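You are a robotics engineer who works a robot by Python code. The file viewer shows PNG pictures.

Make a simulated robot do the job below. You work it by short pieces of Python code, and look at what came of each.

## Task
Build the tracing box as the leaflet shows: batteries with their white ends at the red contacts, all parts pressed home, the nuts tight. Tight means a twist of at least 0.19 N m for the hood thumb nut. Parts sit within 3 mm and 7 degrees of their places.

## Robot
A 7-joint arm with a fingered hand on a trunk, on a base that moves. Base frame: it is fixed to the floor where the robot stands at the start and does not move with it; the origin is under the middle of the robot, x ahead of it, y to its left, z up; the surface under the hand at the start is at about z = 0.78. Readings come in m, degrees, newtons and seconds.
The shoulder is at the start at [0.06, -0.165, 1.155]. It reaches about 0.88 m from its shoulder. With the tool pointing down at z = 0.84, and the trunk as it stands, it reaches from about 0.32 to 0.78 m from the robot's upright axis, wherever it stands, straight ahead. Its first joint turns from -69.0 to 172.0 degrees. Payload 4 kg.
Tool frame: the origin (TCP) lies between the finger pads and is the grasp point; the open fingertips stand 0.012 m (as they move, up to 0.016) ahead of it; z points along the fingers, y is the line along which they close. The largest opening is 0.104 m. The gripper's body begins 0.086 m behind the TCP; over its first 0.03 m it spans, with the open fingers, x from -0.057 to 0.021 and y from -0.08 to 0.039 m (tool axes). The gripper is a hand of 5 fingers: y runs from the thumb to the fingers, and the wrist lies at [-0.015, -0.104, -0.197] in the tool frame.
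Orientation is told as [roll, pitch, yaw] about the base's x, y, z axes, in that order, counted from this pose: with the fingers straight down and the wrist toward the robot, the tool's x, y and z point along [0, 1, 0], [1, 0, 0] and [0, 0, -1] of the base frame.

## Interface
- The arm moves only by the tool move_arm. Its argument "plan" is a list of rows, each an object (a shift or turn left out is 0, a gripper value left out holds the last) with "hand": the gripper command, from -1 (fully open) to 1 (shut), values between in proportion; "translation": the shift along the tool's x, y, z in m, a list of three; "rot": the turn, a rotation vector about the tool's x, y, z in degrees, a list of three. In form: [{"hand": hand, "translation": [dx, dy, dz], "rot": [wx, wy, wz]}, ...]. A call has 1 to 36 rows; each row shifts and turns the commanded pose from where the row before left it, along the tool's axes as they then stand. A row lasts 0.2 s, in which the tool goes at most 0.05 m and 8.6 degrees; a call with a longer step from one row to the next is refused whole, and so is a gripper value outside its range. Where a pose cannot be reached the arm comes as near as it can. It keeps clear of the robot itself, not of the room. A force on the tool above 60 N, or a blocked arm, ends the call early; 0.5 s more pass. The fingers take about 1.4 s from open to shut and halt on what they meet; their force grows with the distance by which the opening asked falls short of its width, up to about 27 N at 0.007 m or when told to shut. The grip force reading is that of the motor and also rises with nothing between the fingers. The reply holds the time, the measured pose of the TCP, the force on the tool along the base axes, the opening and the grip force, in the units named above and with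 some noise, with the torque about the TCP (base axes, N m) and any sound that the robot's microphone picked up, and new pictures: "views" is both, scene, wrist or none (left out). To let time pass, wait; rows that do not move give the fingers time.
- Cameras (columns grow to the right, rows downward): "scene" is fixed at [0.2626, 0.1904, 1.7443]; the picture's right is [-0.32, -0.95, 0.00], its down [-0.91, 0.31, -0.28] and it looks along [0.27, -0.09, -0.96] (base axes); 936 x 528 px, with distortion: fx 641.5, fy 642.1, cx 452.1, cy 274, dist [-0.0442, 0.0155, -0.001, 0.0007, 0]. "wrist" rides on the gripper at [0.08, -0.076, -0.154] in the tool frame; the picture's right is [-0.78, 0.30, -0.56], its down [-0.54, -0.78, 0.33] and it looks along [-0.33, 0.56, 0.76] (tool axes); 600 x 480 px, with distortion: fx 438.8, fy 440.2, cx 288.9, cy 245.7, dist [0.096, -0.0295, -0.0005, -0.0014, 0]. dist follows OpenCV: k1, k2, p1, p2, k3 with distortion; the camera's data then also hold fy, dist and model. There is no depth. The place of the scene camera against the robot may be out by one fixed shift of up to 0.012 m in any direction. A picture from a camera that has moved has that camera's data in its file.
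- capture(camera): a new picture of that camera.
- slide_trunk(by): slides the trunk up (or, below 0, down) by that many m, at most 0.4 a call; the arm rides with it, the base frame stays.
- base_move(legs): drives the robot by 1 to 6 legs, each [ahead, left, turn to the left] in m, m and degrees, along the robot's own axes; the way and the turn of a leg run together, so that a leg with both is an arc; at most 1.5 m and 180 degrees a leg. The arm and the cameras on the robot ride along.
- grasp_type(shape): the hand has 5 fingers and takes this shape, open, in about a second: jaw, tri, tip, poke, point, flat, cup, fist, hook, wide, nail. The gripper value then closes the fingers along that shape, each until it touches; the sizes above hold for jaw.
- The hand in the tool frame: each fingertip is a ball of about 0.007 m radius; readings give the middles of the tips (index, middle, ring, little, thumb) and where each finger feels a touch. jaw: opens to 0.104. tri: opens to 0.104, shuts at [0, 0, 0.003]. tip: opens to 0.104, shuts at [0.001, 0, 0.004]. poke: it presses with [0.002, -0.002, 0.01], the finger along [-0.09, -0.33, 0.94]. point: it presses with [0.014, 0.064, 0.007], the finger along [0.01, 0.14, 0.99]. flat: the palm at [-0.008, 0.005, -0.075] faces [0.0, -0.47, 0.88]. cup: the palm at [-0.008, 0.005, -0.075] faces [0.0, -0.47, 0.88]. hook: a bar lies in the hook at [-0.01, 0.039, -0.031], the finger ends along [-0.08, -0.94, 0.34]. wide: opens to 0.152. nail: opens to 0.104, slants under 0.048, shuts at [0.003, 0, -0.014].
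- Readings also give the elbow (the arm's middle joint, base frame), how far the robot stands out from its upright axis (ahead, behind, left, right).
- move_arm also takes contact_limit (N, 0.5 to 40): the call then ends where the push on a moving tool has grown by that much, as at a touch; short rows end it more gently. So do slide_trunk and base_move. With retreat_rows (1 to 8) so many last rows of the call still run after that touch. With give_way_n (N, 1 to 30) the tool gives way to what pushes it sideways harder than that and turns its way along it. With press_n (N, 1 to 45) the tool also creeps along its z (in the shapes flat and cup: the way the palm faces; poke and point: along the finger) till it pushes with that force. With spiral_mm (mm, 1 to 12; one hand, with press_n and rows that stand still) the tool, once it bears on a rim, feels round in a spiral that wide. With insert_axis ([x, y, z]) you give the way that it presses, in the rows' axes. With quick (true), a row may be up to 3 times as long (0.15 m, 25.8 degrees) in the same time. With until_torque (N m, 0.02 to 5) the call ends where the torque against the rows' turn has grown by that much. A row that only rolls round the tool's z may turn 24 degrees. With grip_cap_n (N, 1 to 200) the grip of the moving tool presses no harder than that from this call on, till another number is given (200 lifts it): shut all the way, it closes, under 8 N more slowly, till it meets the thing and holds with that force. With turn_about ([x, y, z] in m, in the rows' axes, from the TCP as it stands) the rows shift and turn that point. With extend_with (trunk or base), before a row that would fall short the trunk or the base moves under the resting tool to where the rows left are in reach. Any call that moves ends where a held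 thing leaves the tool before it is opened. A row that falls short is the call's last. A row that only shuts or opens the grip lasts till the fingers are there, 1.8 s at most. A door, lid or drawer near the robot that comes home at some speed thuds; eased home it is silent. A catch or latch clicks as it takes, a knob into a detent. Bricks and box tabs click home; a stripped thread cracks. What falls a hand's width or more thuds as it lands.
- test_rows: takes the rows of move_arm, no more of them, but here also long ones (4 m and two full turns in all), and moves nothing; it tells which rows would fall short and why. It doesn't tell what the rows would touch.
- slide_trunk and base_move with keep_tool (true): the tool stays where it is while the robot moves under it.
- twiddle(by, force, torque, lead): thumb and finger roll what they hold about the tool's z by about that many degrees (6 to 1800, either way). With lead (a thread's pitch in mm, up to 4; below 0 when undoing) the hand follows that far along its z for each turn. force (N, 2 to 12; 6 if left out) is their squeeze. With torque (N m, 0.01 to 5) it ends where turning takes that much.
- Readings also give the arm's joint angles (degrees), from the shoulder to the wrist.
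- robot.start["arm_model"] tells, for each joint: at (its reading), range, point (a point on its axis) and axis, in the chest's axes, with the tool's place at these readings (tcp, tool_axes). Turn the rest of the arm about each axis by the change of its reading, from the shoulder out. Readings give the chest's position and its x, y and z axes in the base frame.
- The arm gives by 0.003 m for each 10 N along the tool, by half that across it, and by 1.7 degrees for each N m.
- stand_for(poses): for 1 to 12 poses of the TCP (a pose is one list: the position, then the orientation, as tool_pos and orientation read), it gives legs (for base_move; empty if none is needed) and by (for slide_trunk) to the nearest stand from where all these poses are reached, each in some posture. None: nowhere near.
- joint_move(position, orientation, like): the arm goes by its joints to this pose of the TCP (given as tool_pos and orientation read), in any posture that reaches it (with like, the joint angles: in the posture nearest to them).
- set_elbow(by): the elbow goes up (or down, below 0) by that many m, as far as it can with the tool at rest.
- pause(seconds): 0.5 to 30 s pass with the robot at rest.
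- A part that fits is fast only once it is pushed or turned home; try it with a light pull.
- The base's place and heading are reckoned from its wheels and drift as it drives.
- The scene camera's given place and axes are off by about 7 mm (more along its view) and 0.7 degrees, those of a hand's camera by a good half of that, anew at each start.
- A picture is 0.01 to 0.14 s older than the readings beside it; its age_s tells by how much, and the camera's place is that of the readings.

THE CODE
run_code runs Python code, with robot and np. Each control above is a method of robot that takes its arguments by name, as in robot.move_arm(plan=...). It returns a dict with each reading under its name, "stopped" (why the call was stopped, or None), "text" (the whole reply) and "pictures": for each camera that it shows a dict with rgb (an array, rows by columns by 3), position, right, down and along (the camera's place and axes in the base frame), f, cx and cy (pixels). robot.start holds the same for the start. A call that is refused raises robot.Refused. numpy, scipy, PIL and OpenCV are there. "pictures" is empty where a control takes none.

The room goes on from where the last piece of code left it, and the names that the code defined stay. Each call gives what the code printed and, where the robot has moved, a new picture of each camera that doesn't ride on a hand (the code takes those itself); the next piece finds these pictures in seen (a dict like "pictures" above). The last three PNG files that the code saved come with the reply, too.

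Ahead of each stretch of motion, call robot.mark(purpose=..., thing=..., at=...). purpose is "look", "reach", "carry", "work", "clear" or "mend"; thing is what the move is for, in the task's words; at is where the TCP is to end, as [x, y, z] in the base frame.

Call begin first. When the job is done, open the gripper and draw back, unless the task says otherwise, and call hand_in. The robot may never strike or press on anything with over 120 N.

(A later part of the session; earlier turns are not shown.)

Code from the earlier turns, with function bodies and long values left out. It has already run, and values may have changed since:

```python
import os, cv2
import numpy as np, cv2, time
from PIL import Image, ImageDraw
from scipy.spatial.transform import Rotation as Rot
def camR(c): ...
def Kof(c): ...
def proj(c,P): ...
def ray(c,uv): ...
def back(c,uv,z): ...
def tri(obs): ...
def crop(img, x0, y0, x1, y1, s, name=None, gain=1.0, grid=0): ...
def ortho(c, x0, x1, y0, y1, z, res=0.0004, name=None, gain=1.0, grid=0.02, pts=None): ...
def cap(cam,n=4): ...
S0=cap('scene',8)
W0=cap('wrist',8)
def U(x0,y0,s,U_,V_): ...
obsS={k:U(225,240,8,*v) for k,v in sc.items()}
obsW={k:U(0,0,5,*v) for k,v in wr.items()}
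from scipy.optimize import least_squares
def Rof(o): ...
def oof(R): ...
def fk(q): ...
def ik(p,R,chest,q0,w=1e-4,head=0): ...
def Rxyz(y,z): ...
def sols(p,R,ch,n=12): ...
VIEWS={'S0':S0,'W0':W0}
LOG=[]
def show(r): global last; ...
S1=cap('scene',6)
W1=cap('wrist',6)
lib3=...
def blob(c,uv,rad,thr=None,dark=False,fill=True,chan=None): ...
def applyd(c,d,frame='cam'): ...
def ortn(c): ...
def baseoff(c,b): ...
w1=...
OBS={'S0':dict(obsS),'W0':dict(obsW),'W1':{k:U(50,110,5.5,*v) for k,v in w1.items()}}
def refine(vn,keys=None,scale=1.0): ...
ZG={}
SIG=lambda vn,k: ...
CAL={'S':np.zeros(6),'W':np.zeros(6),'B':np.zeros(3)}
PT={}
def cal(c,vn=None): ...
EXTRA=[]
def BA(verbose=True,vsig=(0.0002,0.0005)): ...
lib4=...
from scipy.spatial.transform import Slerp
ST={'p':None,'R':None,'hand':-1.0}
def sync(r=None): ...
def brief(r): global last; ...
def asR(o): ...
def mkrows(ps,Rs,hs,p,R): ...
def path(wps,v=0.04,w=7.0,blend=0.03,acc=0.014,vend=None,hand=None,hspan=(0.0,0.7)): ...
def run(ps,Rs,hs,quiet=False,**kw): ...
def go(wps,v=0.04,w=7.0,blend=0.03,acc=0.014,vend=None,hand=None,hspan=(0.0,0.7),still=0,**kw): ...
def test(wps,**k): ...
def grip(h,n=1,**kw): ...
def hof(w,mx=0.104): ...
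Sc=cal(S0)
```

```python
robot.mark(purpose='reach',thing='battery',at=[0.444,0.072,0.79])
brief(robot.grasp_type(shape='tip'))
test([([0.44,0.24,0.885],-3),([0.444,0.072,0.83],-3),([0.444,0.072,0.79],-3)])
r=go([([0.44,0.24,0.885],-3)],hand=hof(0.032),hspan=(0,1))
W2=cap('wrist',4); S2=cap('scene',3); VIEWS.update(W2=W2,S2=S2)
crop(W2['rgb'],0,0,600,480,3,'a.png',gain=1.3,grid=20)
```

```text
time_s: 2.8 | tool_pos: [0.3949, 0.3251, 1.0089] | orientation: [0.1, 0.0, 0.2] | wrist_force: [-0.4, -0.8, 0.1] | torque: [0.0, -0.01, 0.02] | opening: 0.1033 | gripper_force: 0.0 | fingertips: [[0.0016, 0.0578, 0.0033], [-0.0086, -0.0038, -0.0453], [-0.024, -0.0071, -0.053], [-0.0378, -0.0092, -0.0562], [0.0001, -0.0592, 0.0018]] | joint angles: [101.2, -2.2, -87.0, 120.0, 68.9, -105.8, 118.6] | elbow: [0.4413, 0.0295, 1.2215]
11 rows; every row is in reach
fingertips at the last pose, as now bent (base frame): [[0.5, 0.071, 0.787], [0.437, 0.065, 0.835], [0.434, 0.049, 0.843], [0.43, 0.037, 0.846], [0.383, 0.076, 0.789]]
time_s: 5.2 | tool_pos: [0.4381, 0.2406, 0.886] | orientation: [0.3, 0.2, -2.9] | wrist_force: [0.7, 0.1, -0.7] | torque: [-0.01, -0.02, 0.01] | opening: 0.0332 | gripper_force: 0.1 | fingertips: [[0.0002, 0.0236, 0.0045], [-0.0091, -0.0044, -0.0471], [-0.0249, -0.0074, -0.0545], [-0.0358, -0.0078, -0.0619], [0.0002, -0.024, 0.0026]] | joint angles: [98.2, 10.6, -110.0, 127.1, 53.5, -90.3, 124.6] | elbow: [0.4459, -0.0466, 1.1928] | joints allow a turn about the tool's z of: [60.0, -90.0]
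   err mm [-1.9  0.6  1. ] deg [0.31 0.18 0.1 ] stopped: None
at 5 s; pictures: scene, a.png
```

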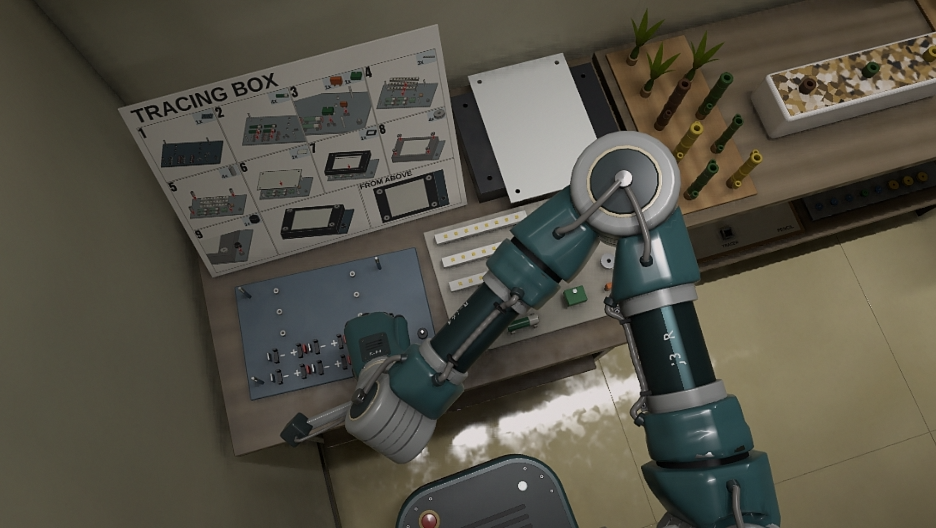

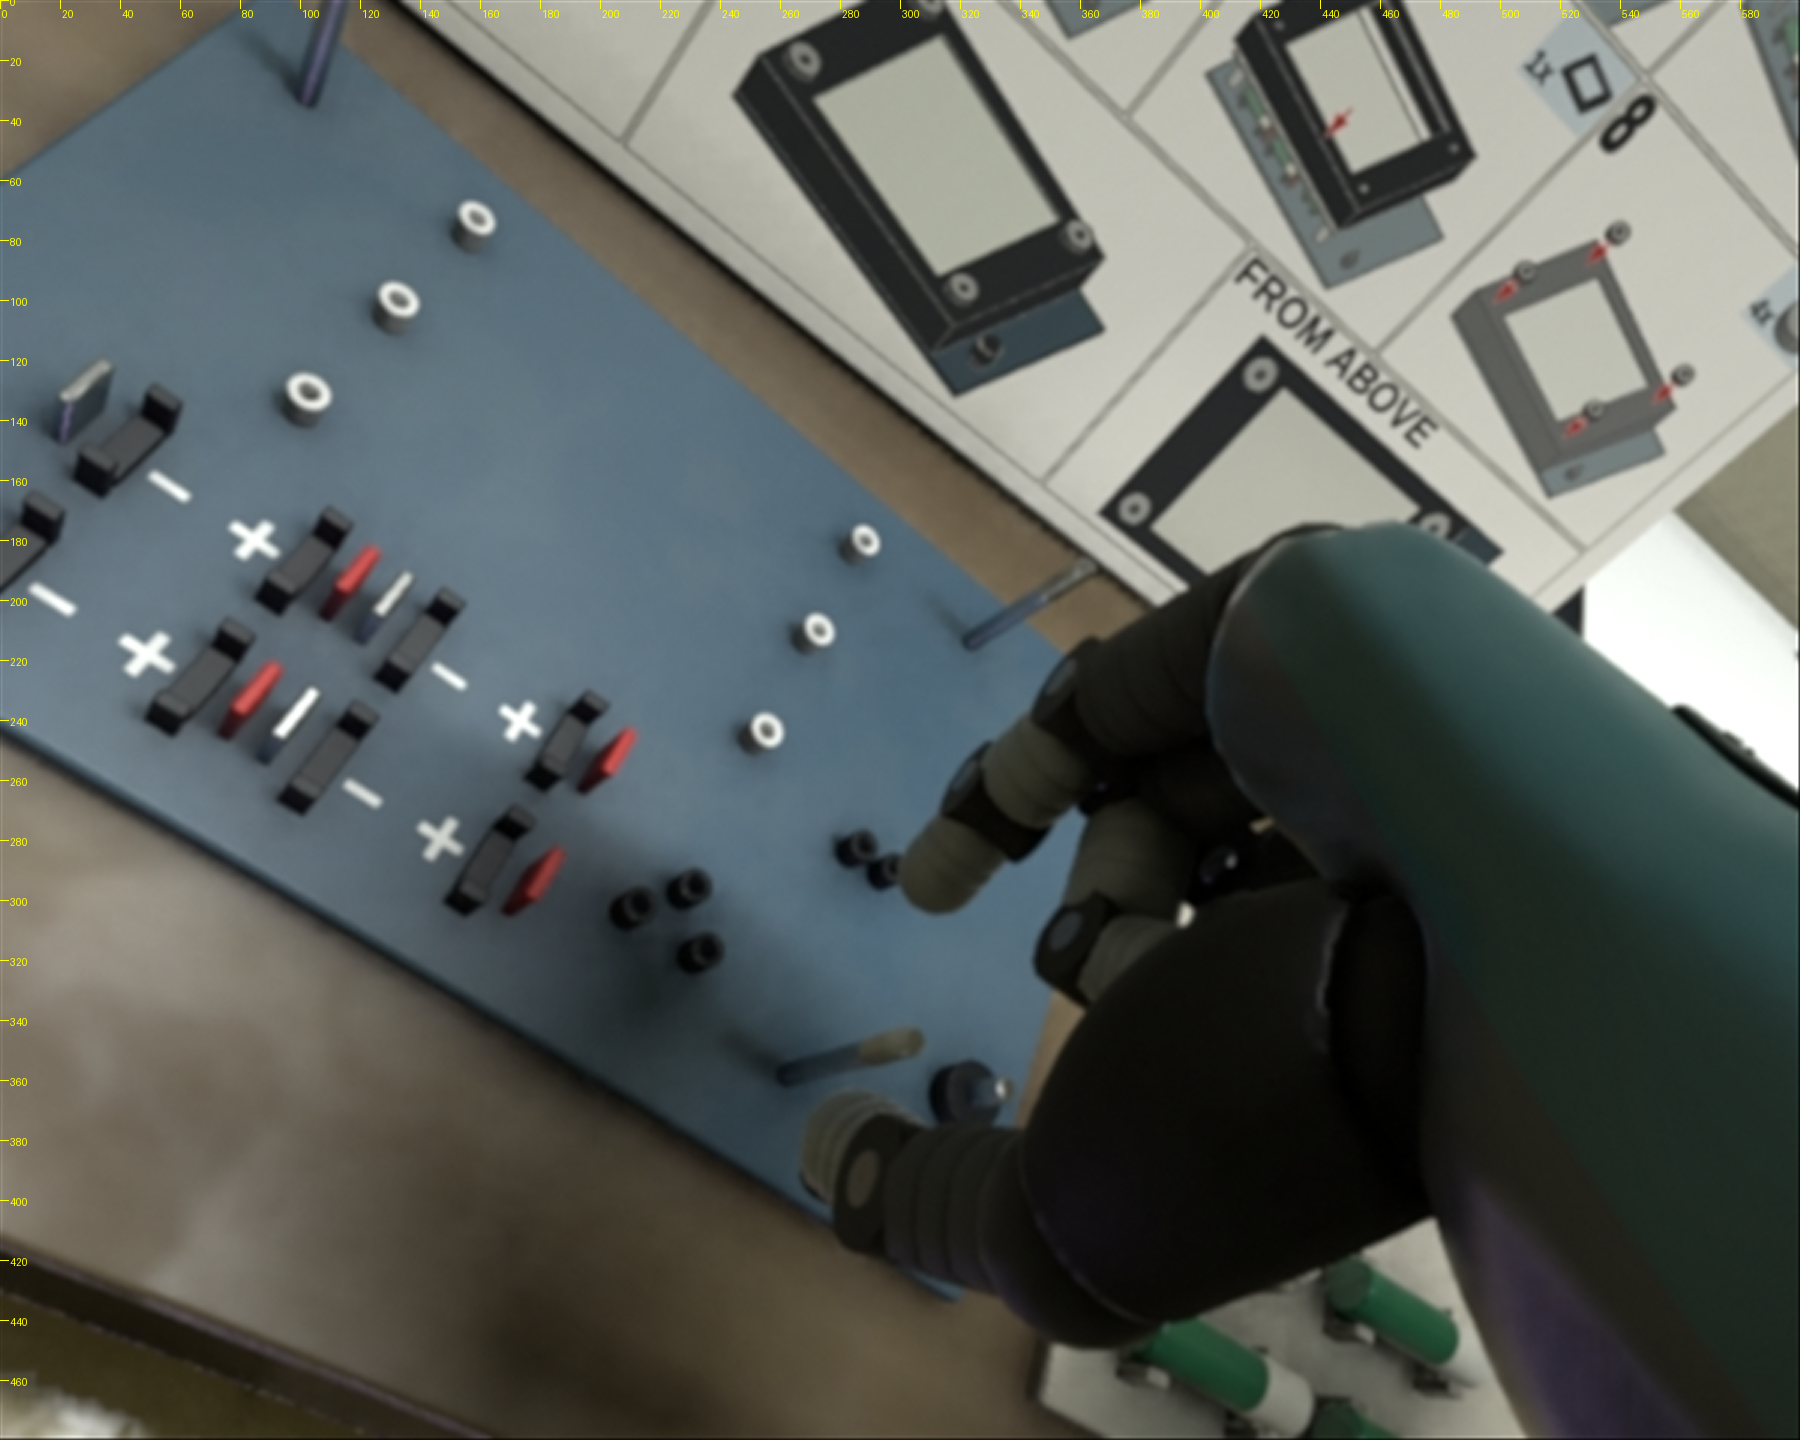

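```python
MS=[]
def addmount(c,r):
    R=Rof(r['orientation']); MS.append((R.T@(c['position']-np.array(r['tool_pos'])),R.T@camR(ortn(c)).T))
addmount(W0,robot.start); addmount(W1,LOG[0]); addmount(W1,LOG[1]); addmount(W2,LOG[2])
for m in MS: print(m[0].round(4),m[1].T.round(4).ravel())
def mount(): return np.mean([m[0] for m in MS],0), Rot.from_matrix(np.array([m[1] for m in MS])).mean().as_matrix()
def toolcam(d=None):
    t,R=mount(); c={k:W0[k] for k in('f','fy','cx','cy','dist')}; c['position']=t; c['right'],c['down'],c['along']=R.T
    return applyd(c,CAL['W'] if d is None else d)
def toolpose(c):
    t,Rm=mount(); R=camR(ortn(c)).T@Rm.T; return c['position']-R@t,R
def auto(vn,keys,scale=1.0):
    c=cal(VIEWS[vn]); OBS.setdefault(vn,{})
    for k in keys:
        uv=proj(c,PT[k]); d=np.linalg.norm(PT[k]-c['position']); rad=0.0085*c['f']/d*scale
        if not(rad<uv[0]<c['rgb'].shape[1]-rad and rad<uv[1]<c['rgb'].shape[0]-rad): continue
        n=blob(c,uv,rad); n=blob(c,n,rad) if n is not None else None
        if n is not None and np.hypot(*(np.array(n)-uv))<rad*0.6: OBS[vn][k]=n; print(k,np.round(n,1),(np.array(n)-uv).round(1),end='; ')
        else: print(k,'FAIL',end='; ')
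    print()
WK=['L1','L2','L3','R1','R2','R3','pF1','pF2','pN1','pN2','mF1','mF2','mN1','mN2']
auto('W2',WK)
print(proj(toolcam(),[0.0002,0.0236,0.0045]),proj(toolcam(),[0.0002,-0.024,0.0026]))
crop(W2['rgb'],255,260,365,430,9,'a.png',gain=2.0,grid=10)
crop(W2['rgb'],10,110,260,330,7,'b.png',gain=1.6,grid=10)
```

```text
[ 0.0809 -0.0768 -0.1539] [-0.7749  0.2972 -0.5578 -0.5355 -0.7775  0.3297 -0.3357  0.5542  0.7617]
[ 0.0815 -0.0755 -0.1549] [-0.7755  0.2984 -0.5563 -0.5355 -0.7776  0.3295 -0.3343  0.5534  0.7629]
[ 0.0813 -0.0755 -0.1547] [-0.775   0.2997 -0.5563 -0.5369 -0.7767  0.3295 -0.3333  0.554   0.7629]
[ 0.0823 -0.0764 -0.154 ] [-0.7751  0.2956 -0.5584 -0.5359 -0.7757  0.3333 -0.3346  0.5576  0.7597]
L1 [159.   72.4] [-1.4  1.8]; L2 [133.   99.6] [-1.8  2.1]; L3 [103.  130.4] [-1.9  2.4]; R1 [288.8 179.8] [-0.7  2.1]; R2 [273.2 209.6] [-1.2  2.3]; R3 [255.9 243.1] [-1.2  2.5]; pF1 [ 84.5 179.7] [-2.1  2.7]; pF2 [173.1 240.2] [-1.7  2.9]; pN1 [ 48.6 217.7] [-2.7  3.2]; pN2 [146.4 279.2] [-2.1  3.1]; mF1 [ 56.6 162.1] [-2.4  2.7]; mF2 [149.8 225.4] [-1.7  2.8]; mN1 [ 17.7 199.9] [-2.6  3.2]; mN2 [120.8 264.4] [-2.2  3. ]; 
[300.3681099  287.67867807] [269.32975002 386.10425266]
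at 5 s; pictures: a.png, b.png
```

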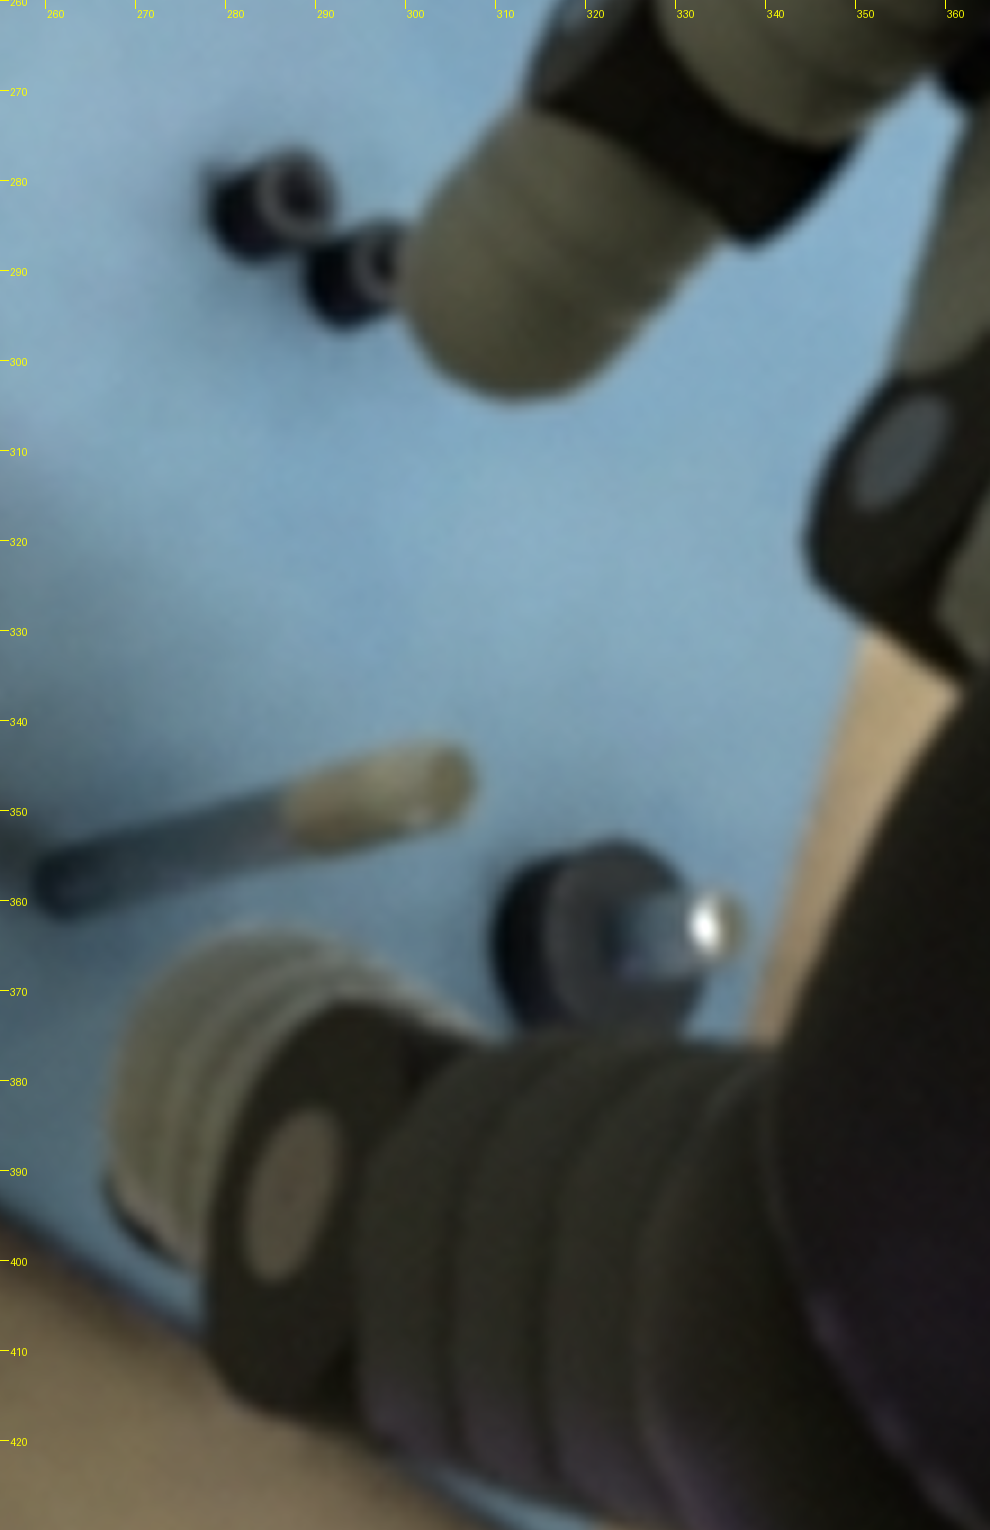

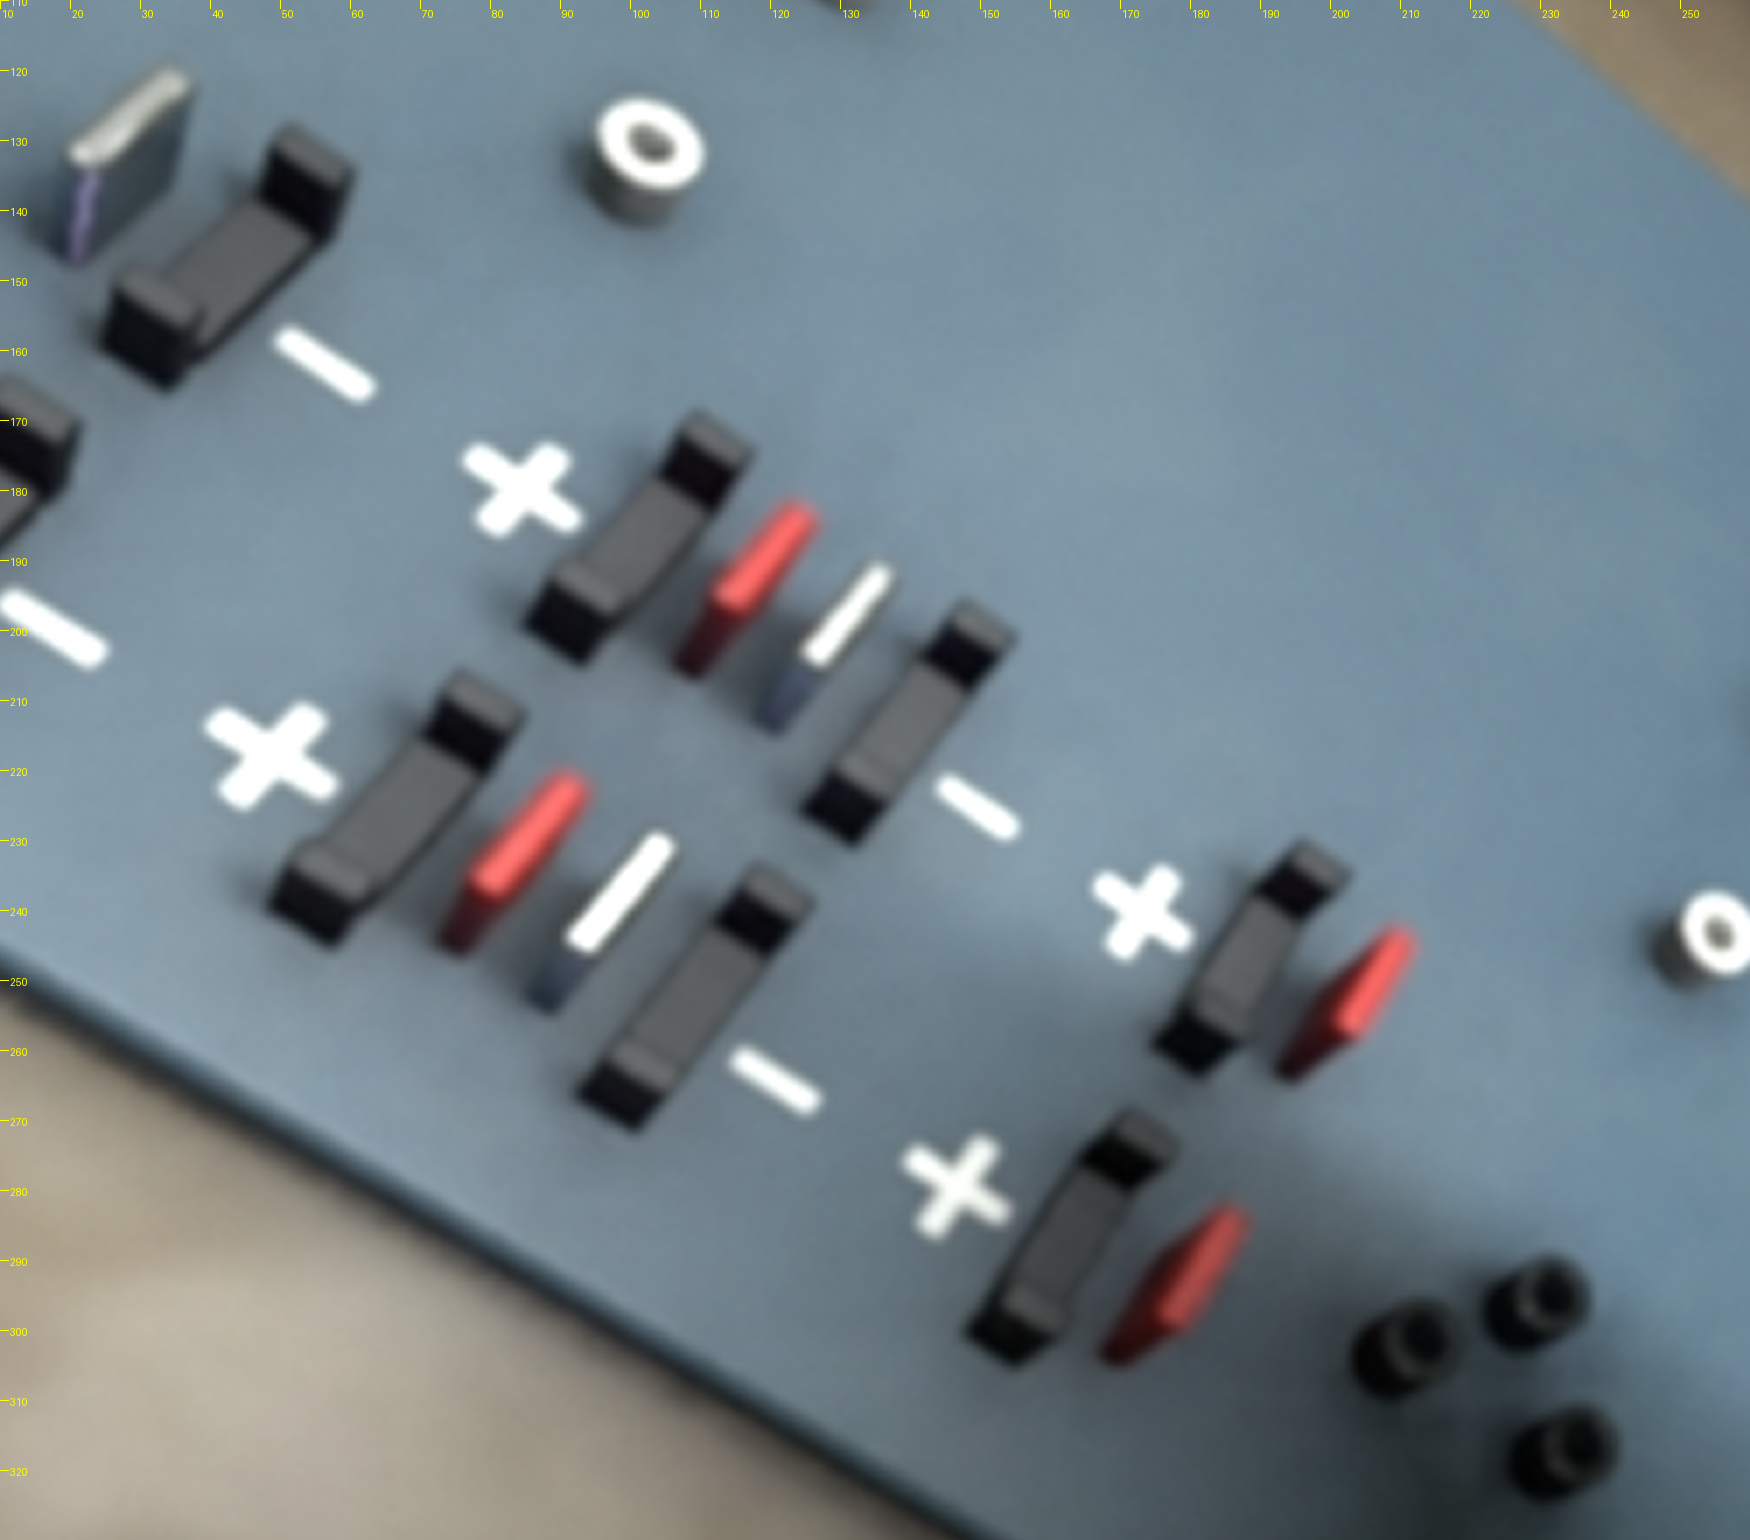

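```python
OBS['W2']['tNR']=U(255,260,9,447,778); OBS['W2']['pot']=U(255,260,9,716,928)
del OBS['W1']['tFR']
BA(verbose=False)
print(PT['L1'],PT['pN2'])
TIPOBS=[(np.array([0.0002,0.0236,0.0045]),np.array([313.0,290.7]),1.0)]
def tipres(x,P,idx):
    c=toolcam(x[6:12]); return np.concatenate([(proj(c,p)-uv)/s for p,uv,s in TIPOBS])
EXTRA[:]=[tipres]
BA()
tc=toolcam()
im=crop(W0['rgb'],220,160,460,480,5,None,gain=2.2,grid=10); d=ImageDraw.Draw(im)
for t in robot.start['fingertips']:
    uv=proj(tc,t); rr=0.007*439/np.linalg.norm(np.array(t)-tc['position'])*5; u=(uv[0]-220)*5;v=(uv[1]-160)*5
    d.ellipse([u-rr,v-rr,u+rr,v+rr],outline=(255,0,255))
im.save('a.png')
im=crop(W2['rgb'],220,160,460,480,5,None,gain=2.2,grid=10); d=ImageDraw.Draw(im)
for t in last['fingertips']:
    uv=proj(tc,t); rr=0.007*439/np.linalg.norm(np.array(t)-tc['position'])*5; u=(uv[0]-220)*5;v=(uv[1]-160)*5
    d.ellipse([u-rr,v-rr,u+rr,v+rr],outline=(255,0,255))
im.save('b.png')
```

```text
S [  7.2 -10.9  10.7] [0.25 0.24 0.82] W [-1.9  -0.95 -1.65] [-0.33 -0.3   0.27] +- [3.07 2.89 3.05] [0.13 0.15 0.22] B [0.4 0.4] 0.19
S0 22 rms 0.16 worst cFL 0.39 
W0 17 rms 0.20 worst cFR 0.66 [ 0.01 -0.01 -0.02] [0.006 0.002 0.002]
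W1 21 rms 0.27 worst cFL 0.81 [-0.09  0.12 -0.02] [-0.021 -0.01   0.004]
W2 16 rms 0.12 worst tNR 0.34 [ 0.06 -0.11  0.03] [ 0.012  0.006 -0.004]
[0.60842888 0.34779599 0.78918873] [0.47014358 0.29131814 0.78165737]
S [  3.8 -10.   11.8] [0.27 0.18 0.75] W [-5.83 -3.16 -1.33] [-0.26 -0.31  0.23] +- [0.68 0.68 2.99] [0.12 0.15 0.21] B [0.5 0.2] 0.19
S0 22 rms 0.16 worst cFL 0.37 
W0 17 rms 0.20 worst cFR 0.64 [ 0.02 -0.01 -0.02] [0.007 0.002 0.001]
W1 21 rms 0.26 worst cFL 0.78 [-0.07  0.12 -0.02] [-0.021 -0.007  0.004]
W2 16 rms 0.12 worst tNR 0.34 [ 0.04 -0.11  0.04] [ 0.011  0.004 -0.004]
L1 [0.6097 0.3522 0.7874] [1.9 1.6 2.6]
L2 [0.576  0.356  0.7874] [1.9 1.6 2.6]
L3 [0.5422 0.3598 0.7874] [1.8 1.5 2.6]
R1 [0.5963 0.2332 0.7874] [1.7 1.7 2.6]
R2 [0.5626 0.2369 0.7874] [1.7 1.6 2.6]
R3 [0.5288 0.2408 0.7874] [1.6 1.6 2.6]
cFL [0.6394 0.4132 0.7798] [2.2 1.8 2.6]
cFR [0.6064 0.1275 0.7798] [1.9 1.9 2.6]
cNL [0.4623 0.4329 0.7798] [1.9 1.5 2.6]
mF1 [0.5112 0.3702 0.7798] [1.8 1.5 2.6]
mF2 [0.5043 0.3088 0.7798] [1.7 1.5 2.6]
mN1 [0.4795 0.3738 0.7798] [1.8 1.5 2.6]
mN2 [0.4725 0.3124 0.7798] [1.6 1.5 2.6]
pF1 [0.51   0.3534 0.7798] [1.8 1.5 2.6]
pF2 [0.5031 0.2919 0.7798] [1.7 1.5 2.6]
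pN1 [0.4783 0.357  0.7798] [1.7 1.5 2.6]
pN2 [0.4714 0.2955 0.7798] [1.6 1.5 2.6]
pot [0.4715 0.1608 0.798 ] [1.6 1.7 2.8]
tFL [0.6167 0.3948 0.8289] [2.1 1.7 2.6]
tFR [0.5936 0.1904 0.8289] [1.9 1.8 2.6]
tNL [0.4819 0.4098 0.8289] [1.9 1.5 2.6]
tNR [0.4585 0.2053 0.8289] [1.6 1.6 2.6]
at 5 s; pictures: a.png, b.png
```

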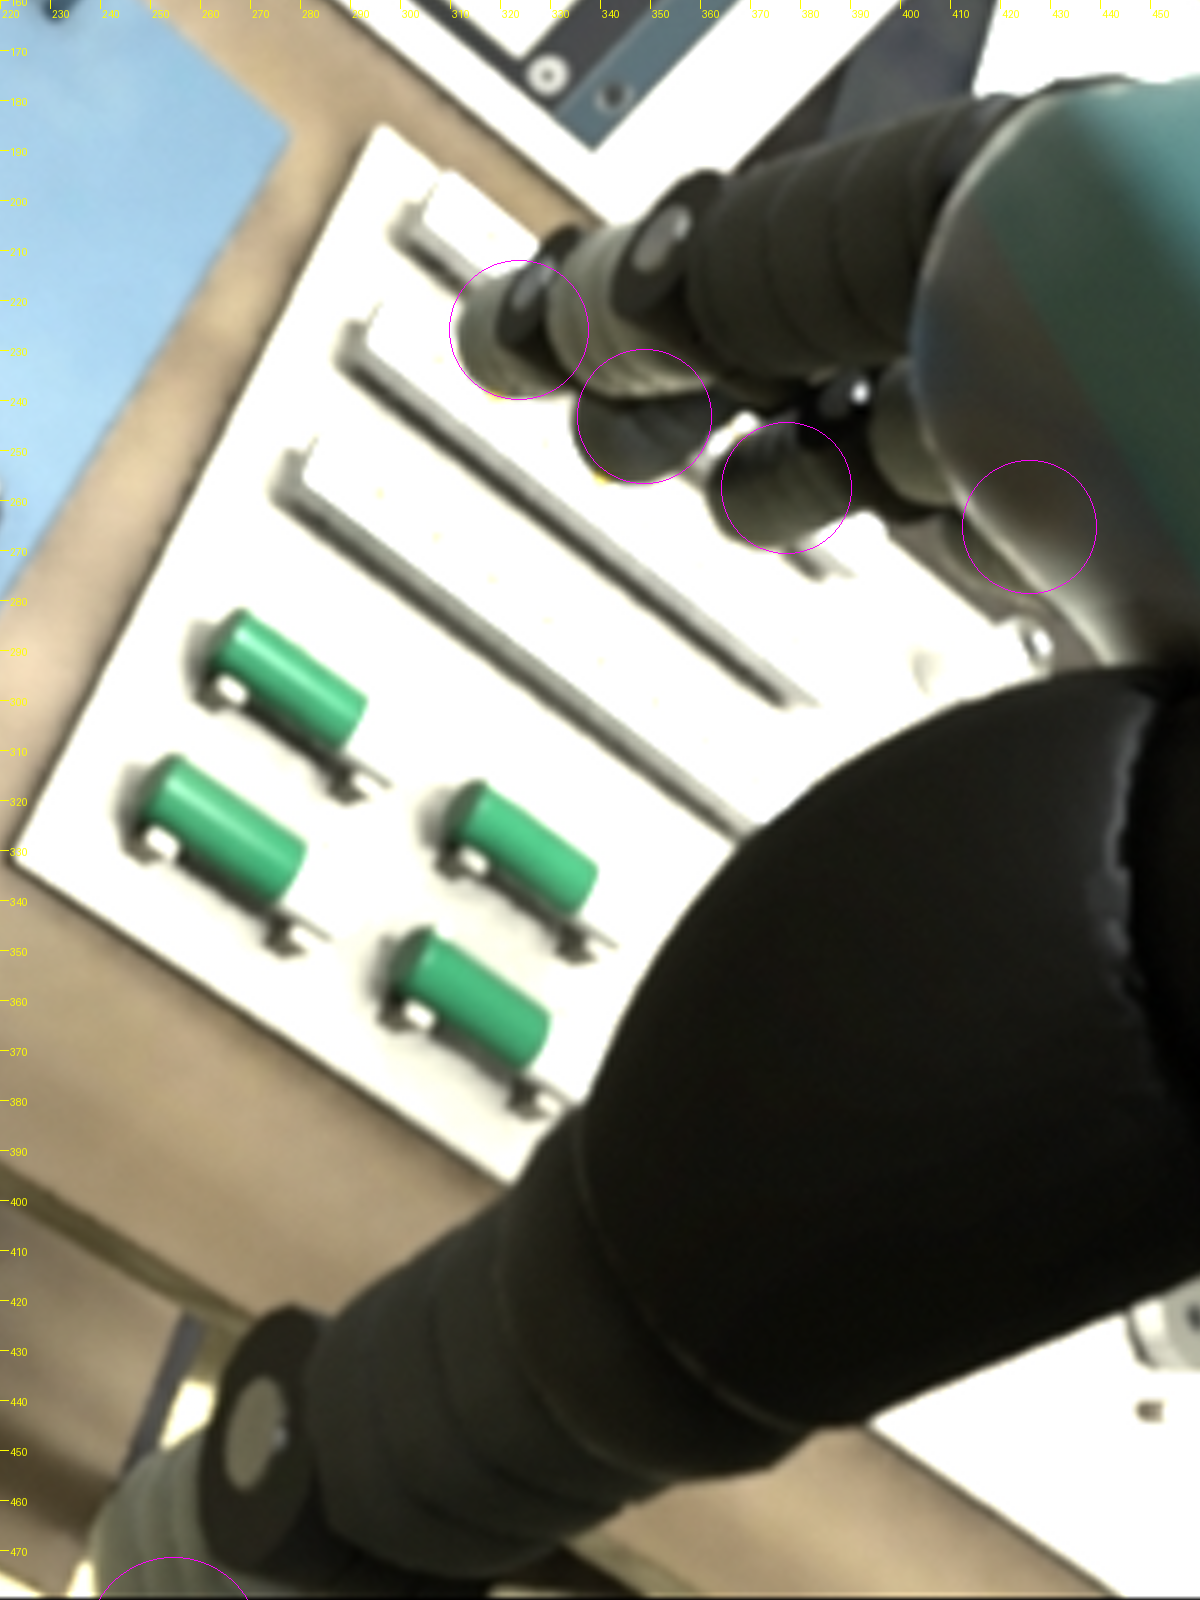

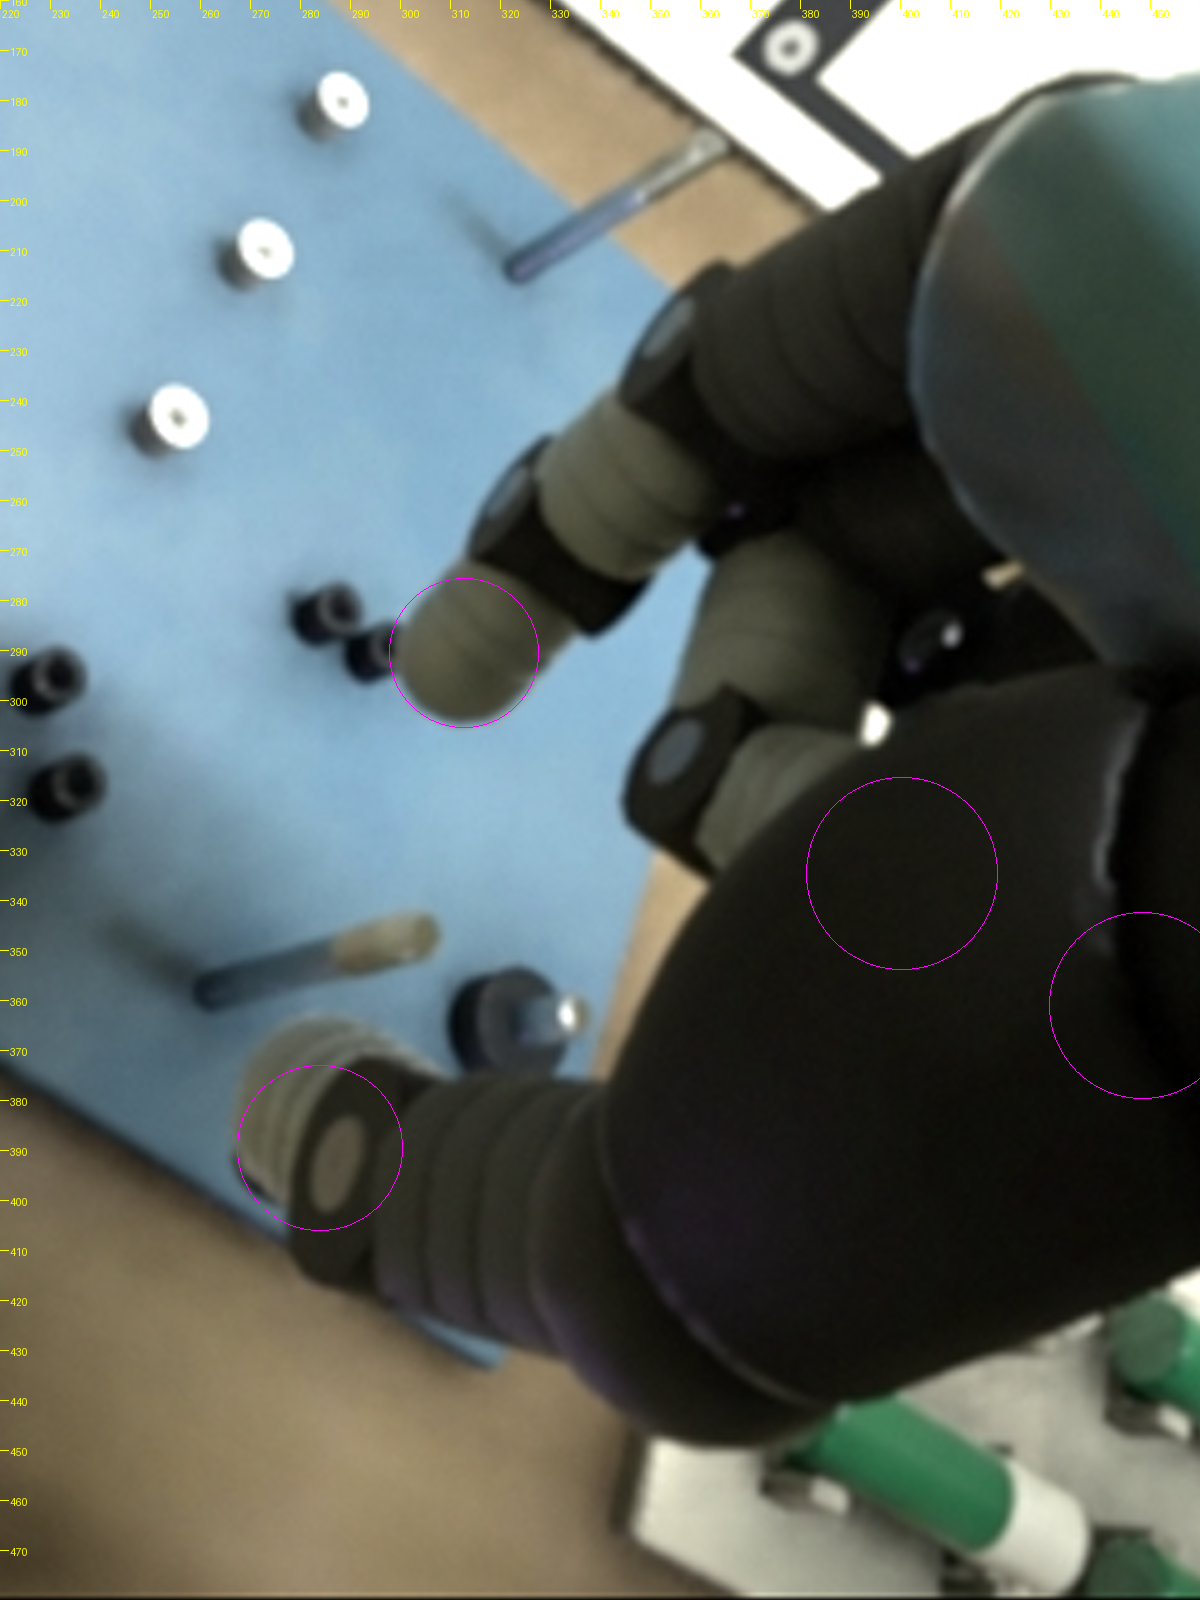

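```python
print(back(cal(S1),[(473.2,312.2),(514.9,300.2),(522,322.5),(480,334.5)],0.789).round(4))
r=go([([0.445,0.12,0.875],-3.5),([0.443,0.078,0.83],-3.5)],blend=0.04,still=1)
def snap(name,n=3,scene=False):
    c=cap('wrist',n); VIEWS[name]=c; c['read']=LOG[-1]; addmount(c,last)
    print('mount',MS[-1][0].round(4),np.degrees(Rot.from_matrix(mount()[1].T@MS[-1][1]).as_rotvec()).round(2))
    return c
W3=snap('W3'); S3=cap('scene',3)
crop(W3['rgb'],0,0,600,480,3,'a.png',gain=1.2,grid=20)
```

```text
[[0.4751 0.0778 0.789 ]
 [0.4714 0.0115 0.789 ]
 [0.4354 0.0139 0.789 ]
 [0.4395 0.08   0.789 ]]
time_s: 7.2 | tool_pos: [0.4393, 0.0805, 0.8304] | orientation: [0.2, 0.2, -3.4] | wrist_force: [0.1, -0.1, -0.6] | torque: [0.03, 0.0, 0.0] | opening: 0.0328 | gripper_force: 0.0 | fingertips: [[0.0002, 0.0236, 0.0045], [-0.0091, -0.0044, -0.0471], [-0.0249, -0.0074, -0.0545], [-0.0358, -0.0078, -0.0619], [0.0002, -0.024, 0.0026]] | joint angles: [93.0, 40.8, -127.0, 138.4, 27.8, -79.7, 117.2] | elbow: [0.3763, -0.2108, 1.1699] | joints allow a turn about the tool's z of: [70.0, -60.0]
   err mm [-3.7  2.5  0.4] deg [0.21 0.19 0.1 ] stopped: None
mount [ 0.0787 -0.0765 -0.1549] [ 0.18 -0.03  0.05]
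at 7 s; pictures: scene, a.png
```

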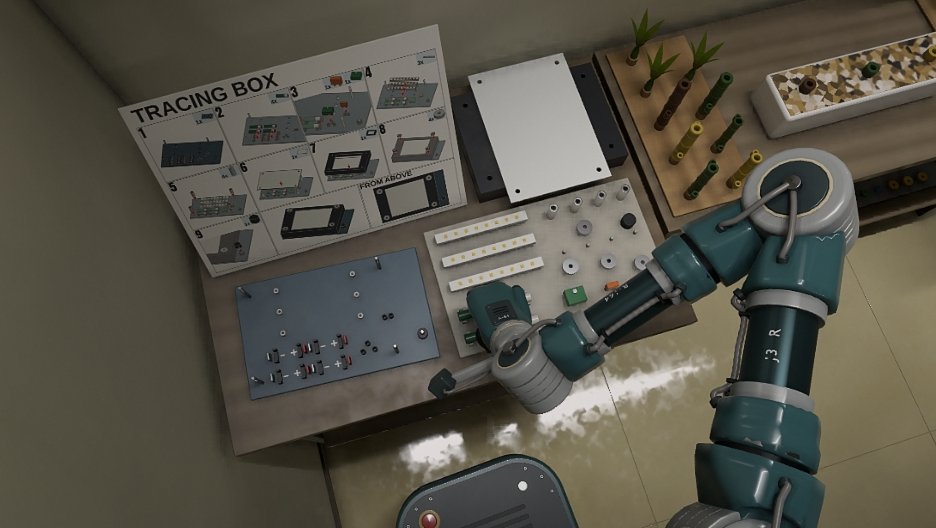

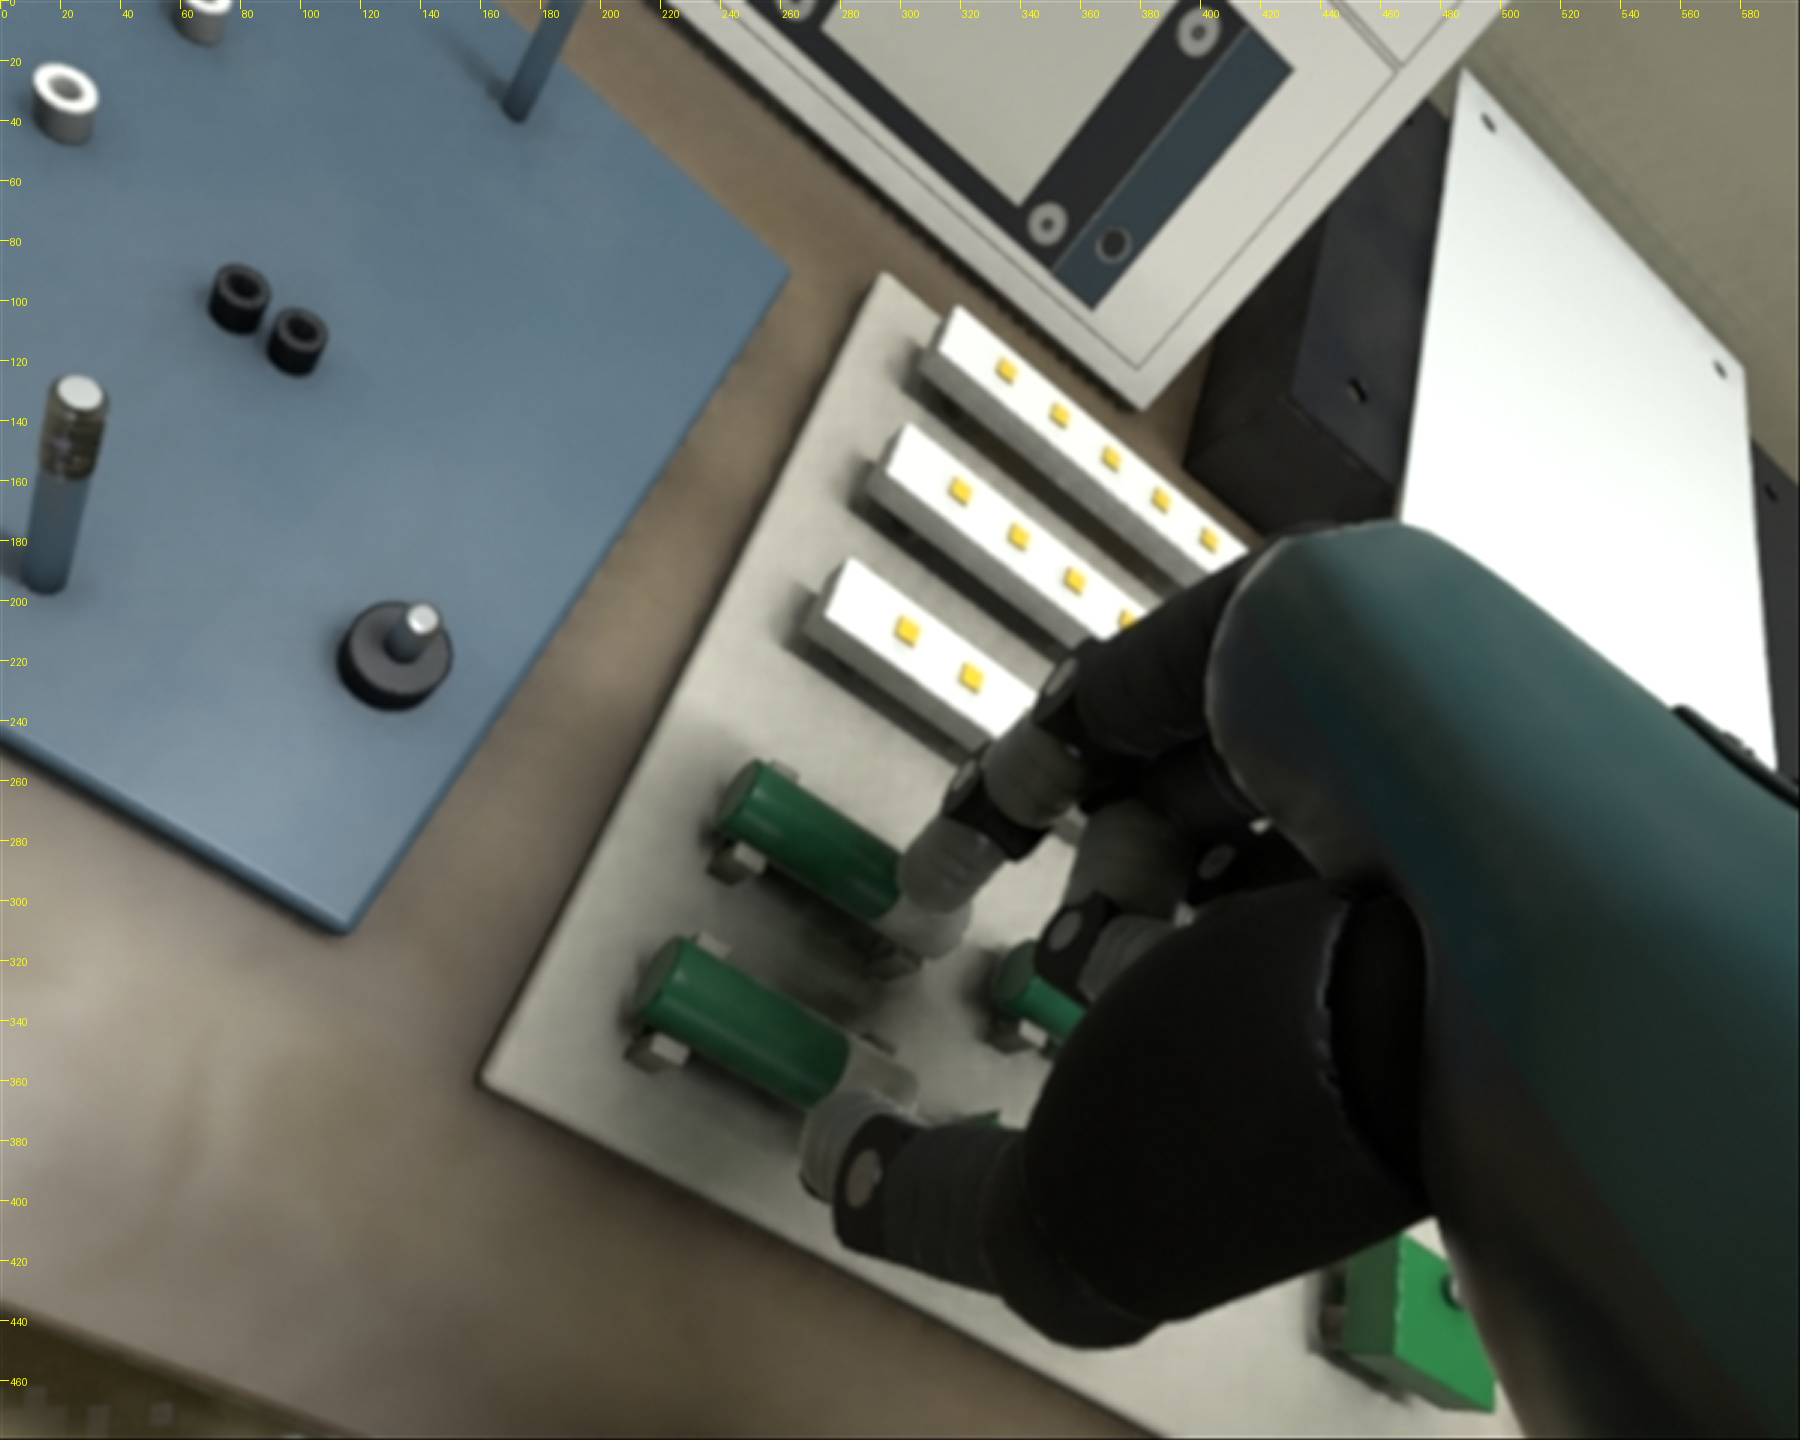

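```python
print(toolpose(W3)[0],oof(toolpose(W3)[1]))
r=brief(robot.pause(seconds=0.5)); print(r['chest position'],r['chest axes'],r['robot x, y, heading'])
c=cap('wrist',1); print(c['position'],W3['position'],c['along'],W3['along'])
print(np.abs(c['rgb']-W3['rgb']).mean(), cv2.phaseCorrelate(W3['rgb'][:300,:300].mean(2).astype(np.float64),c['rgb'][:300,:300].mean(2).astype(np.float64)))
for l in LOG:
    a,b,_=fk(np.array(l['joint angles'])); Cx=np.array(l['chest axes']).T
    print(l['tool_pos'],(Cx@a+np.array(l['chest position'])).round(4),l['chest position'],l['chest axes'][0],l['robot x, y, heading'])
```

```text
[0.43929614 0.0786134  0.83083243] [ 0.30482754  0.05953396 -3.32541372]
time_s: 7.7 | tool_pos: [0.4393, 0.0805, 0.8308] | orientation: [0.2, 0.2, -3.4] | wrist_force: [0.5, 0.4, 0.5] | mean force: [0.12, 0.1, 0.12] | torque: [-0.01, -0.01, 0.0] | opening: 0.0328 | gripper_force: 0.1 | fingertips: [[0.0002, 0.0236, 0.0045], [-0.0091, -0.0044, -0.0471], [-0.0249, -0.0074, -0.0545], [-0.0358, -0.0078, -0.0619], [0.0002, -0.024, 0.0026]] | joint angles: [93.0, 40.8, -127.0, 138.4, 27.8, -79.8, 117.2] | elbow: [0.3763, -0.2108, 1.1699]
[0.052, 0.1582, 1.1672] [[1.0, 0.0038, -0.0022], [-0.0038, 1.0, 0.0023], [0.0022, -0.0023, 1.0]] [0.0491, 0.1649, 0.1]
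[0.368  0.1629 0.9862] [0.3681 0.163  0.9858] [ 0.5348 -0.3613 -0.7638] [ 0.5345 -0.3615 -0.7639]
3.0971174 ((-0.40589497913188666, 1.2479034079896962), 1.1918559434328533)
[0.395, 0.3251, 1.0087] [0.3918 0.3263 1.009 ] [0.0519, 0.16, 1.1546] [1.0, 0.0038, -0.0024] [0.049, 0.1644, 0.1]
[0.3949, 0.3251, 1.0089] [0.392  0.3262 1.0092] [0.0519, 0.1601, 1.1546] [1.0, 0.0038, -0.0023] [0.0491, 0.1649, 0.1]
[0.4381, 0.2406, 0.886] [0.4358 0.2425 0.8863] [0.0522, 0.1602, 1.151] [1.0, 0.0038, -0.0024] [0.0491, 0.1648, 0.1]
[0.4393, 0.0805, 0.8304] [0.4376 0.0802 0.8325] [0.0521, 0.1583, 1.1673] [1.0, 0.0038, -0.0022] [0.0491, 0.1649, 0.1]
[0.4393, 0.0805, 0.8308] [0.4376 0.0798 0.8324] [0.052, 0.1582, 1.1672] [1.0, 0.0038, -0.0022] [0.0491, 0.1649, 0.1]
at 8 s; pictures: scene
```

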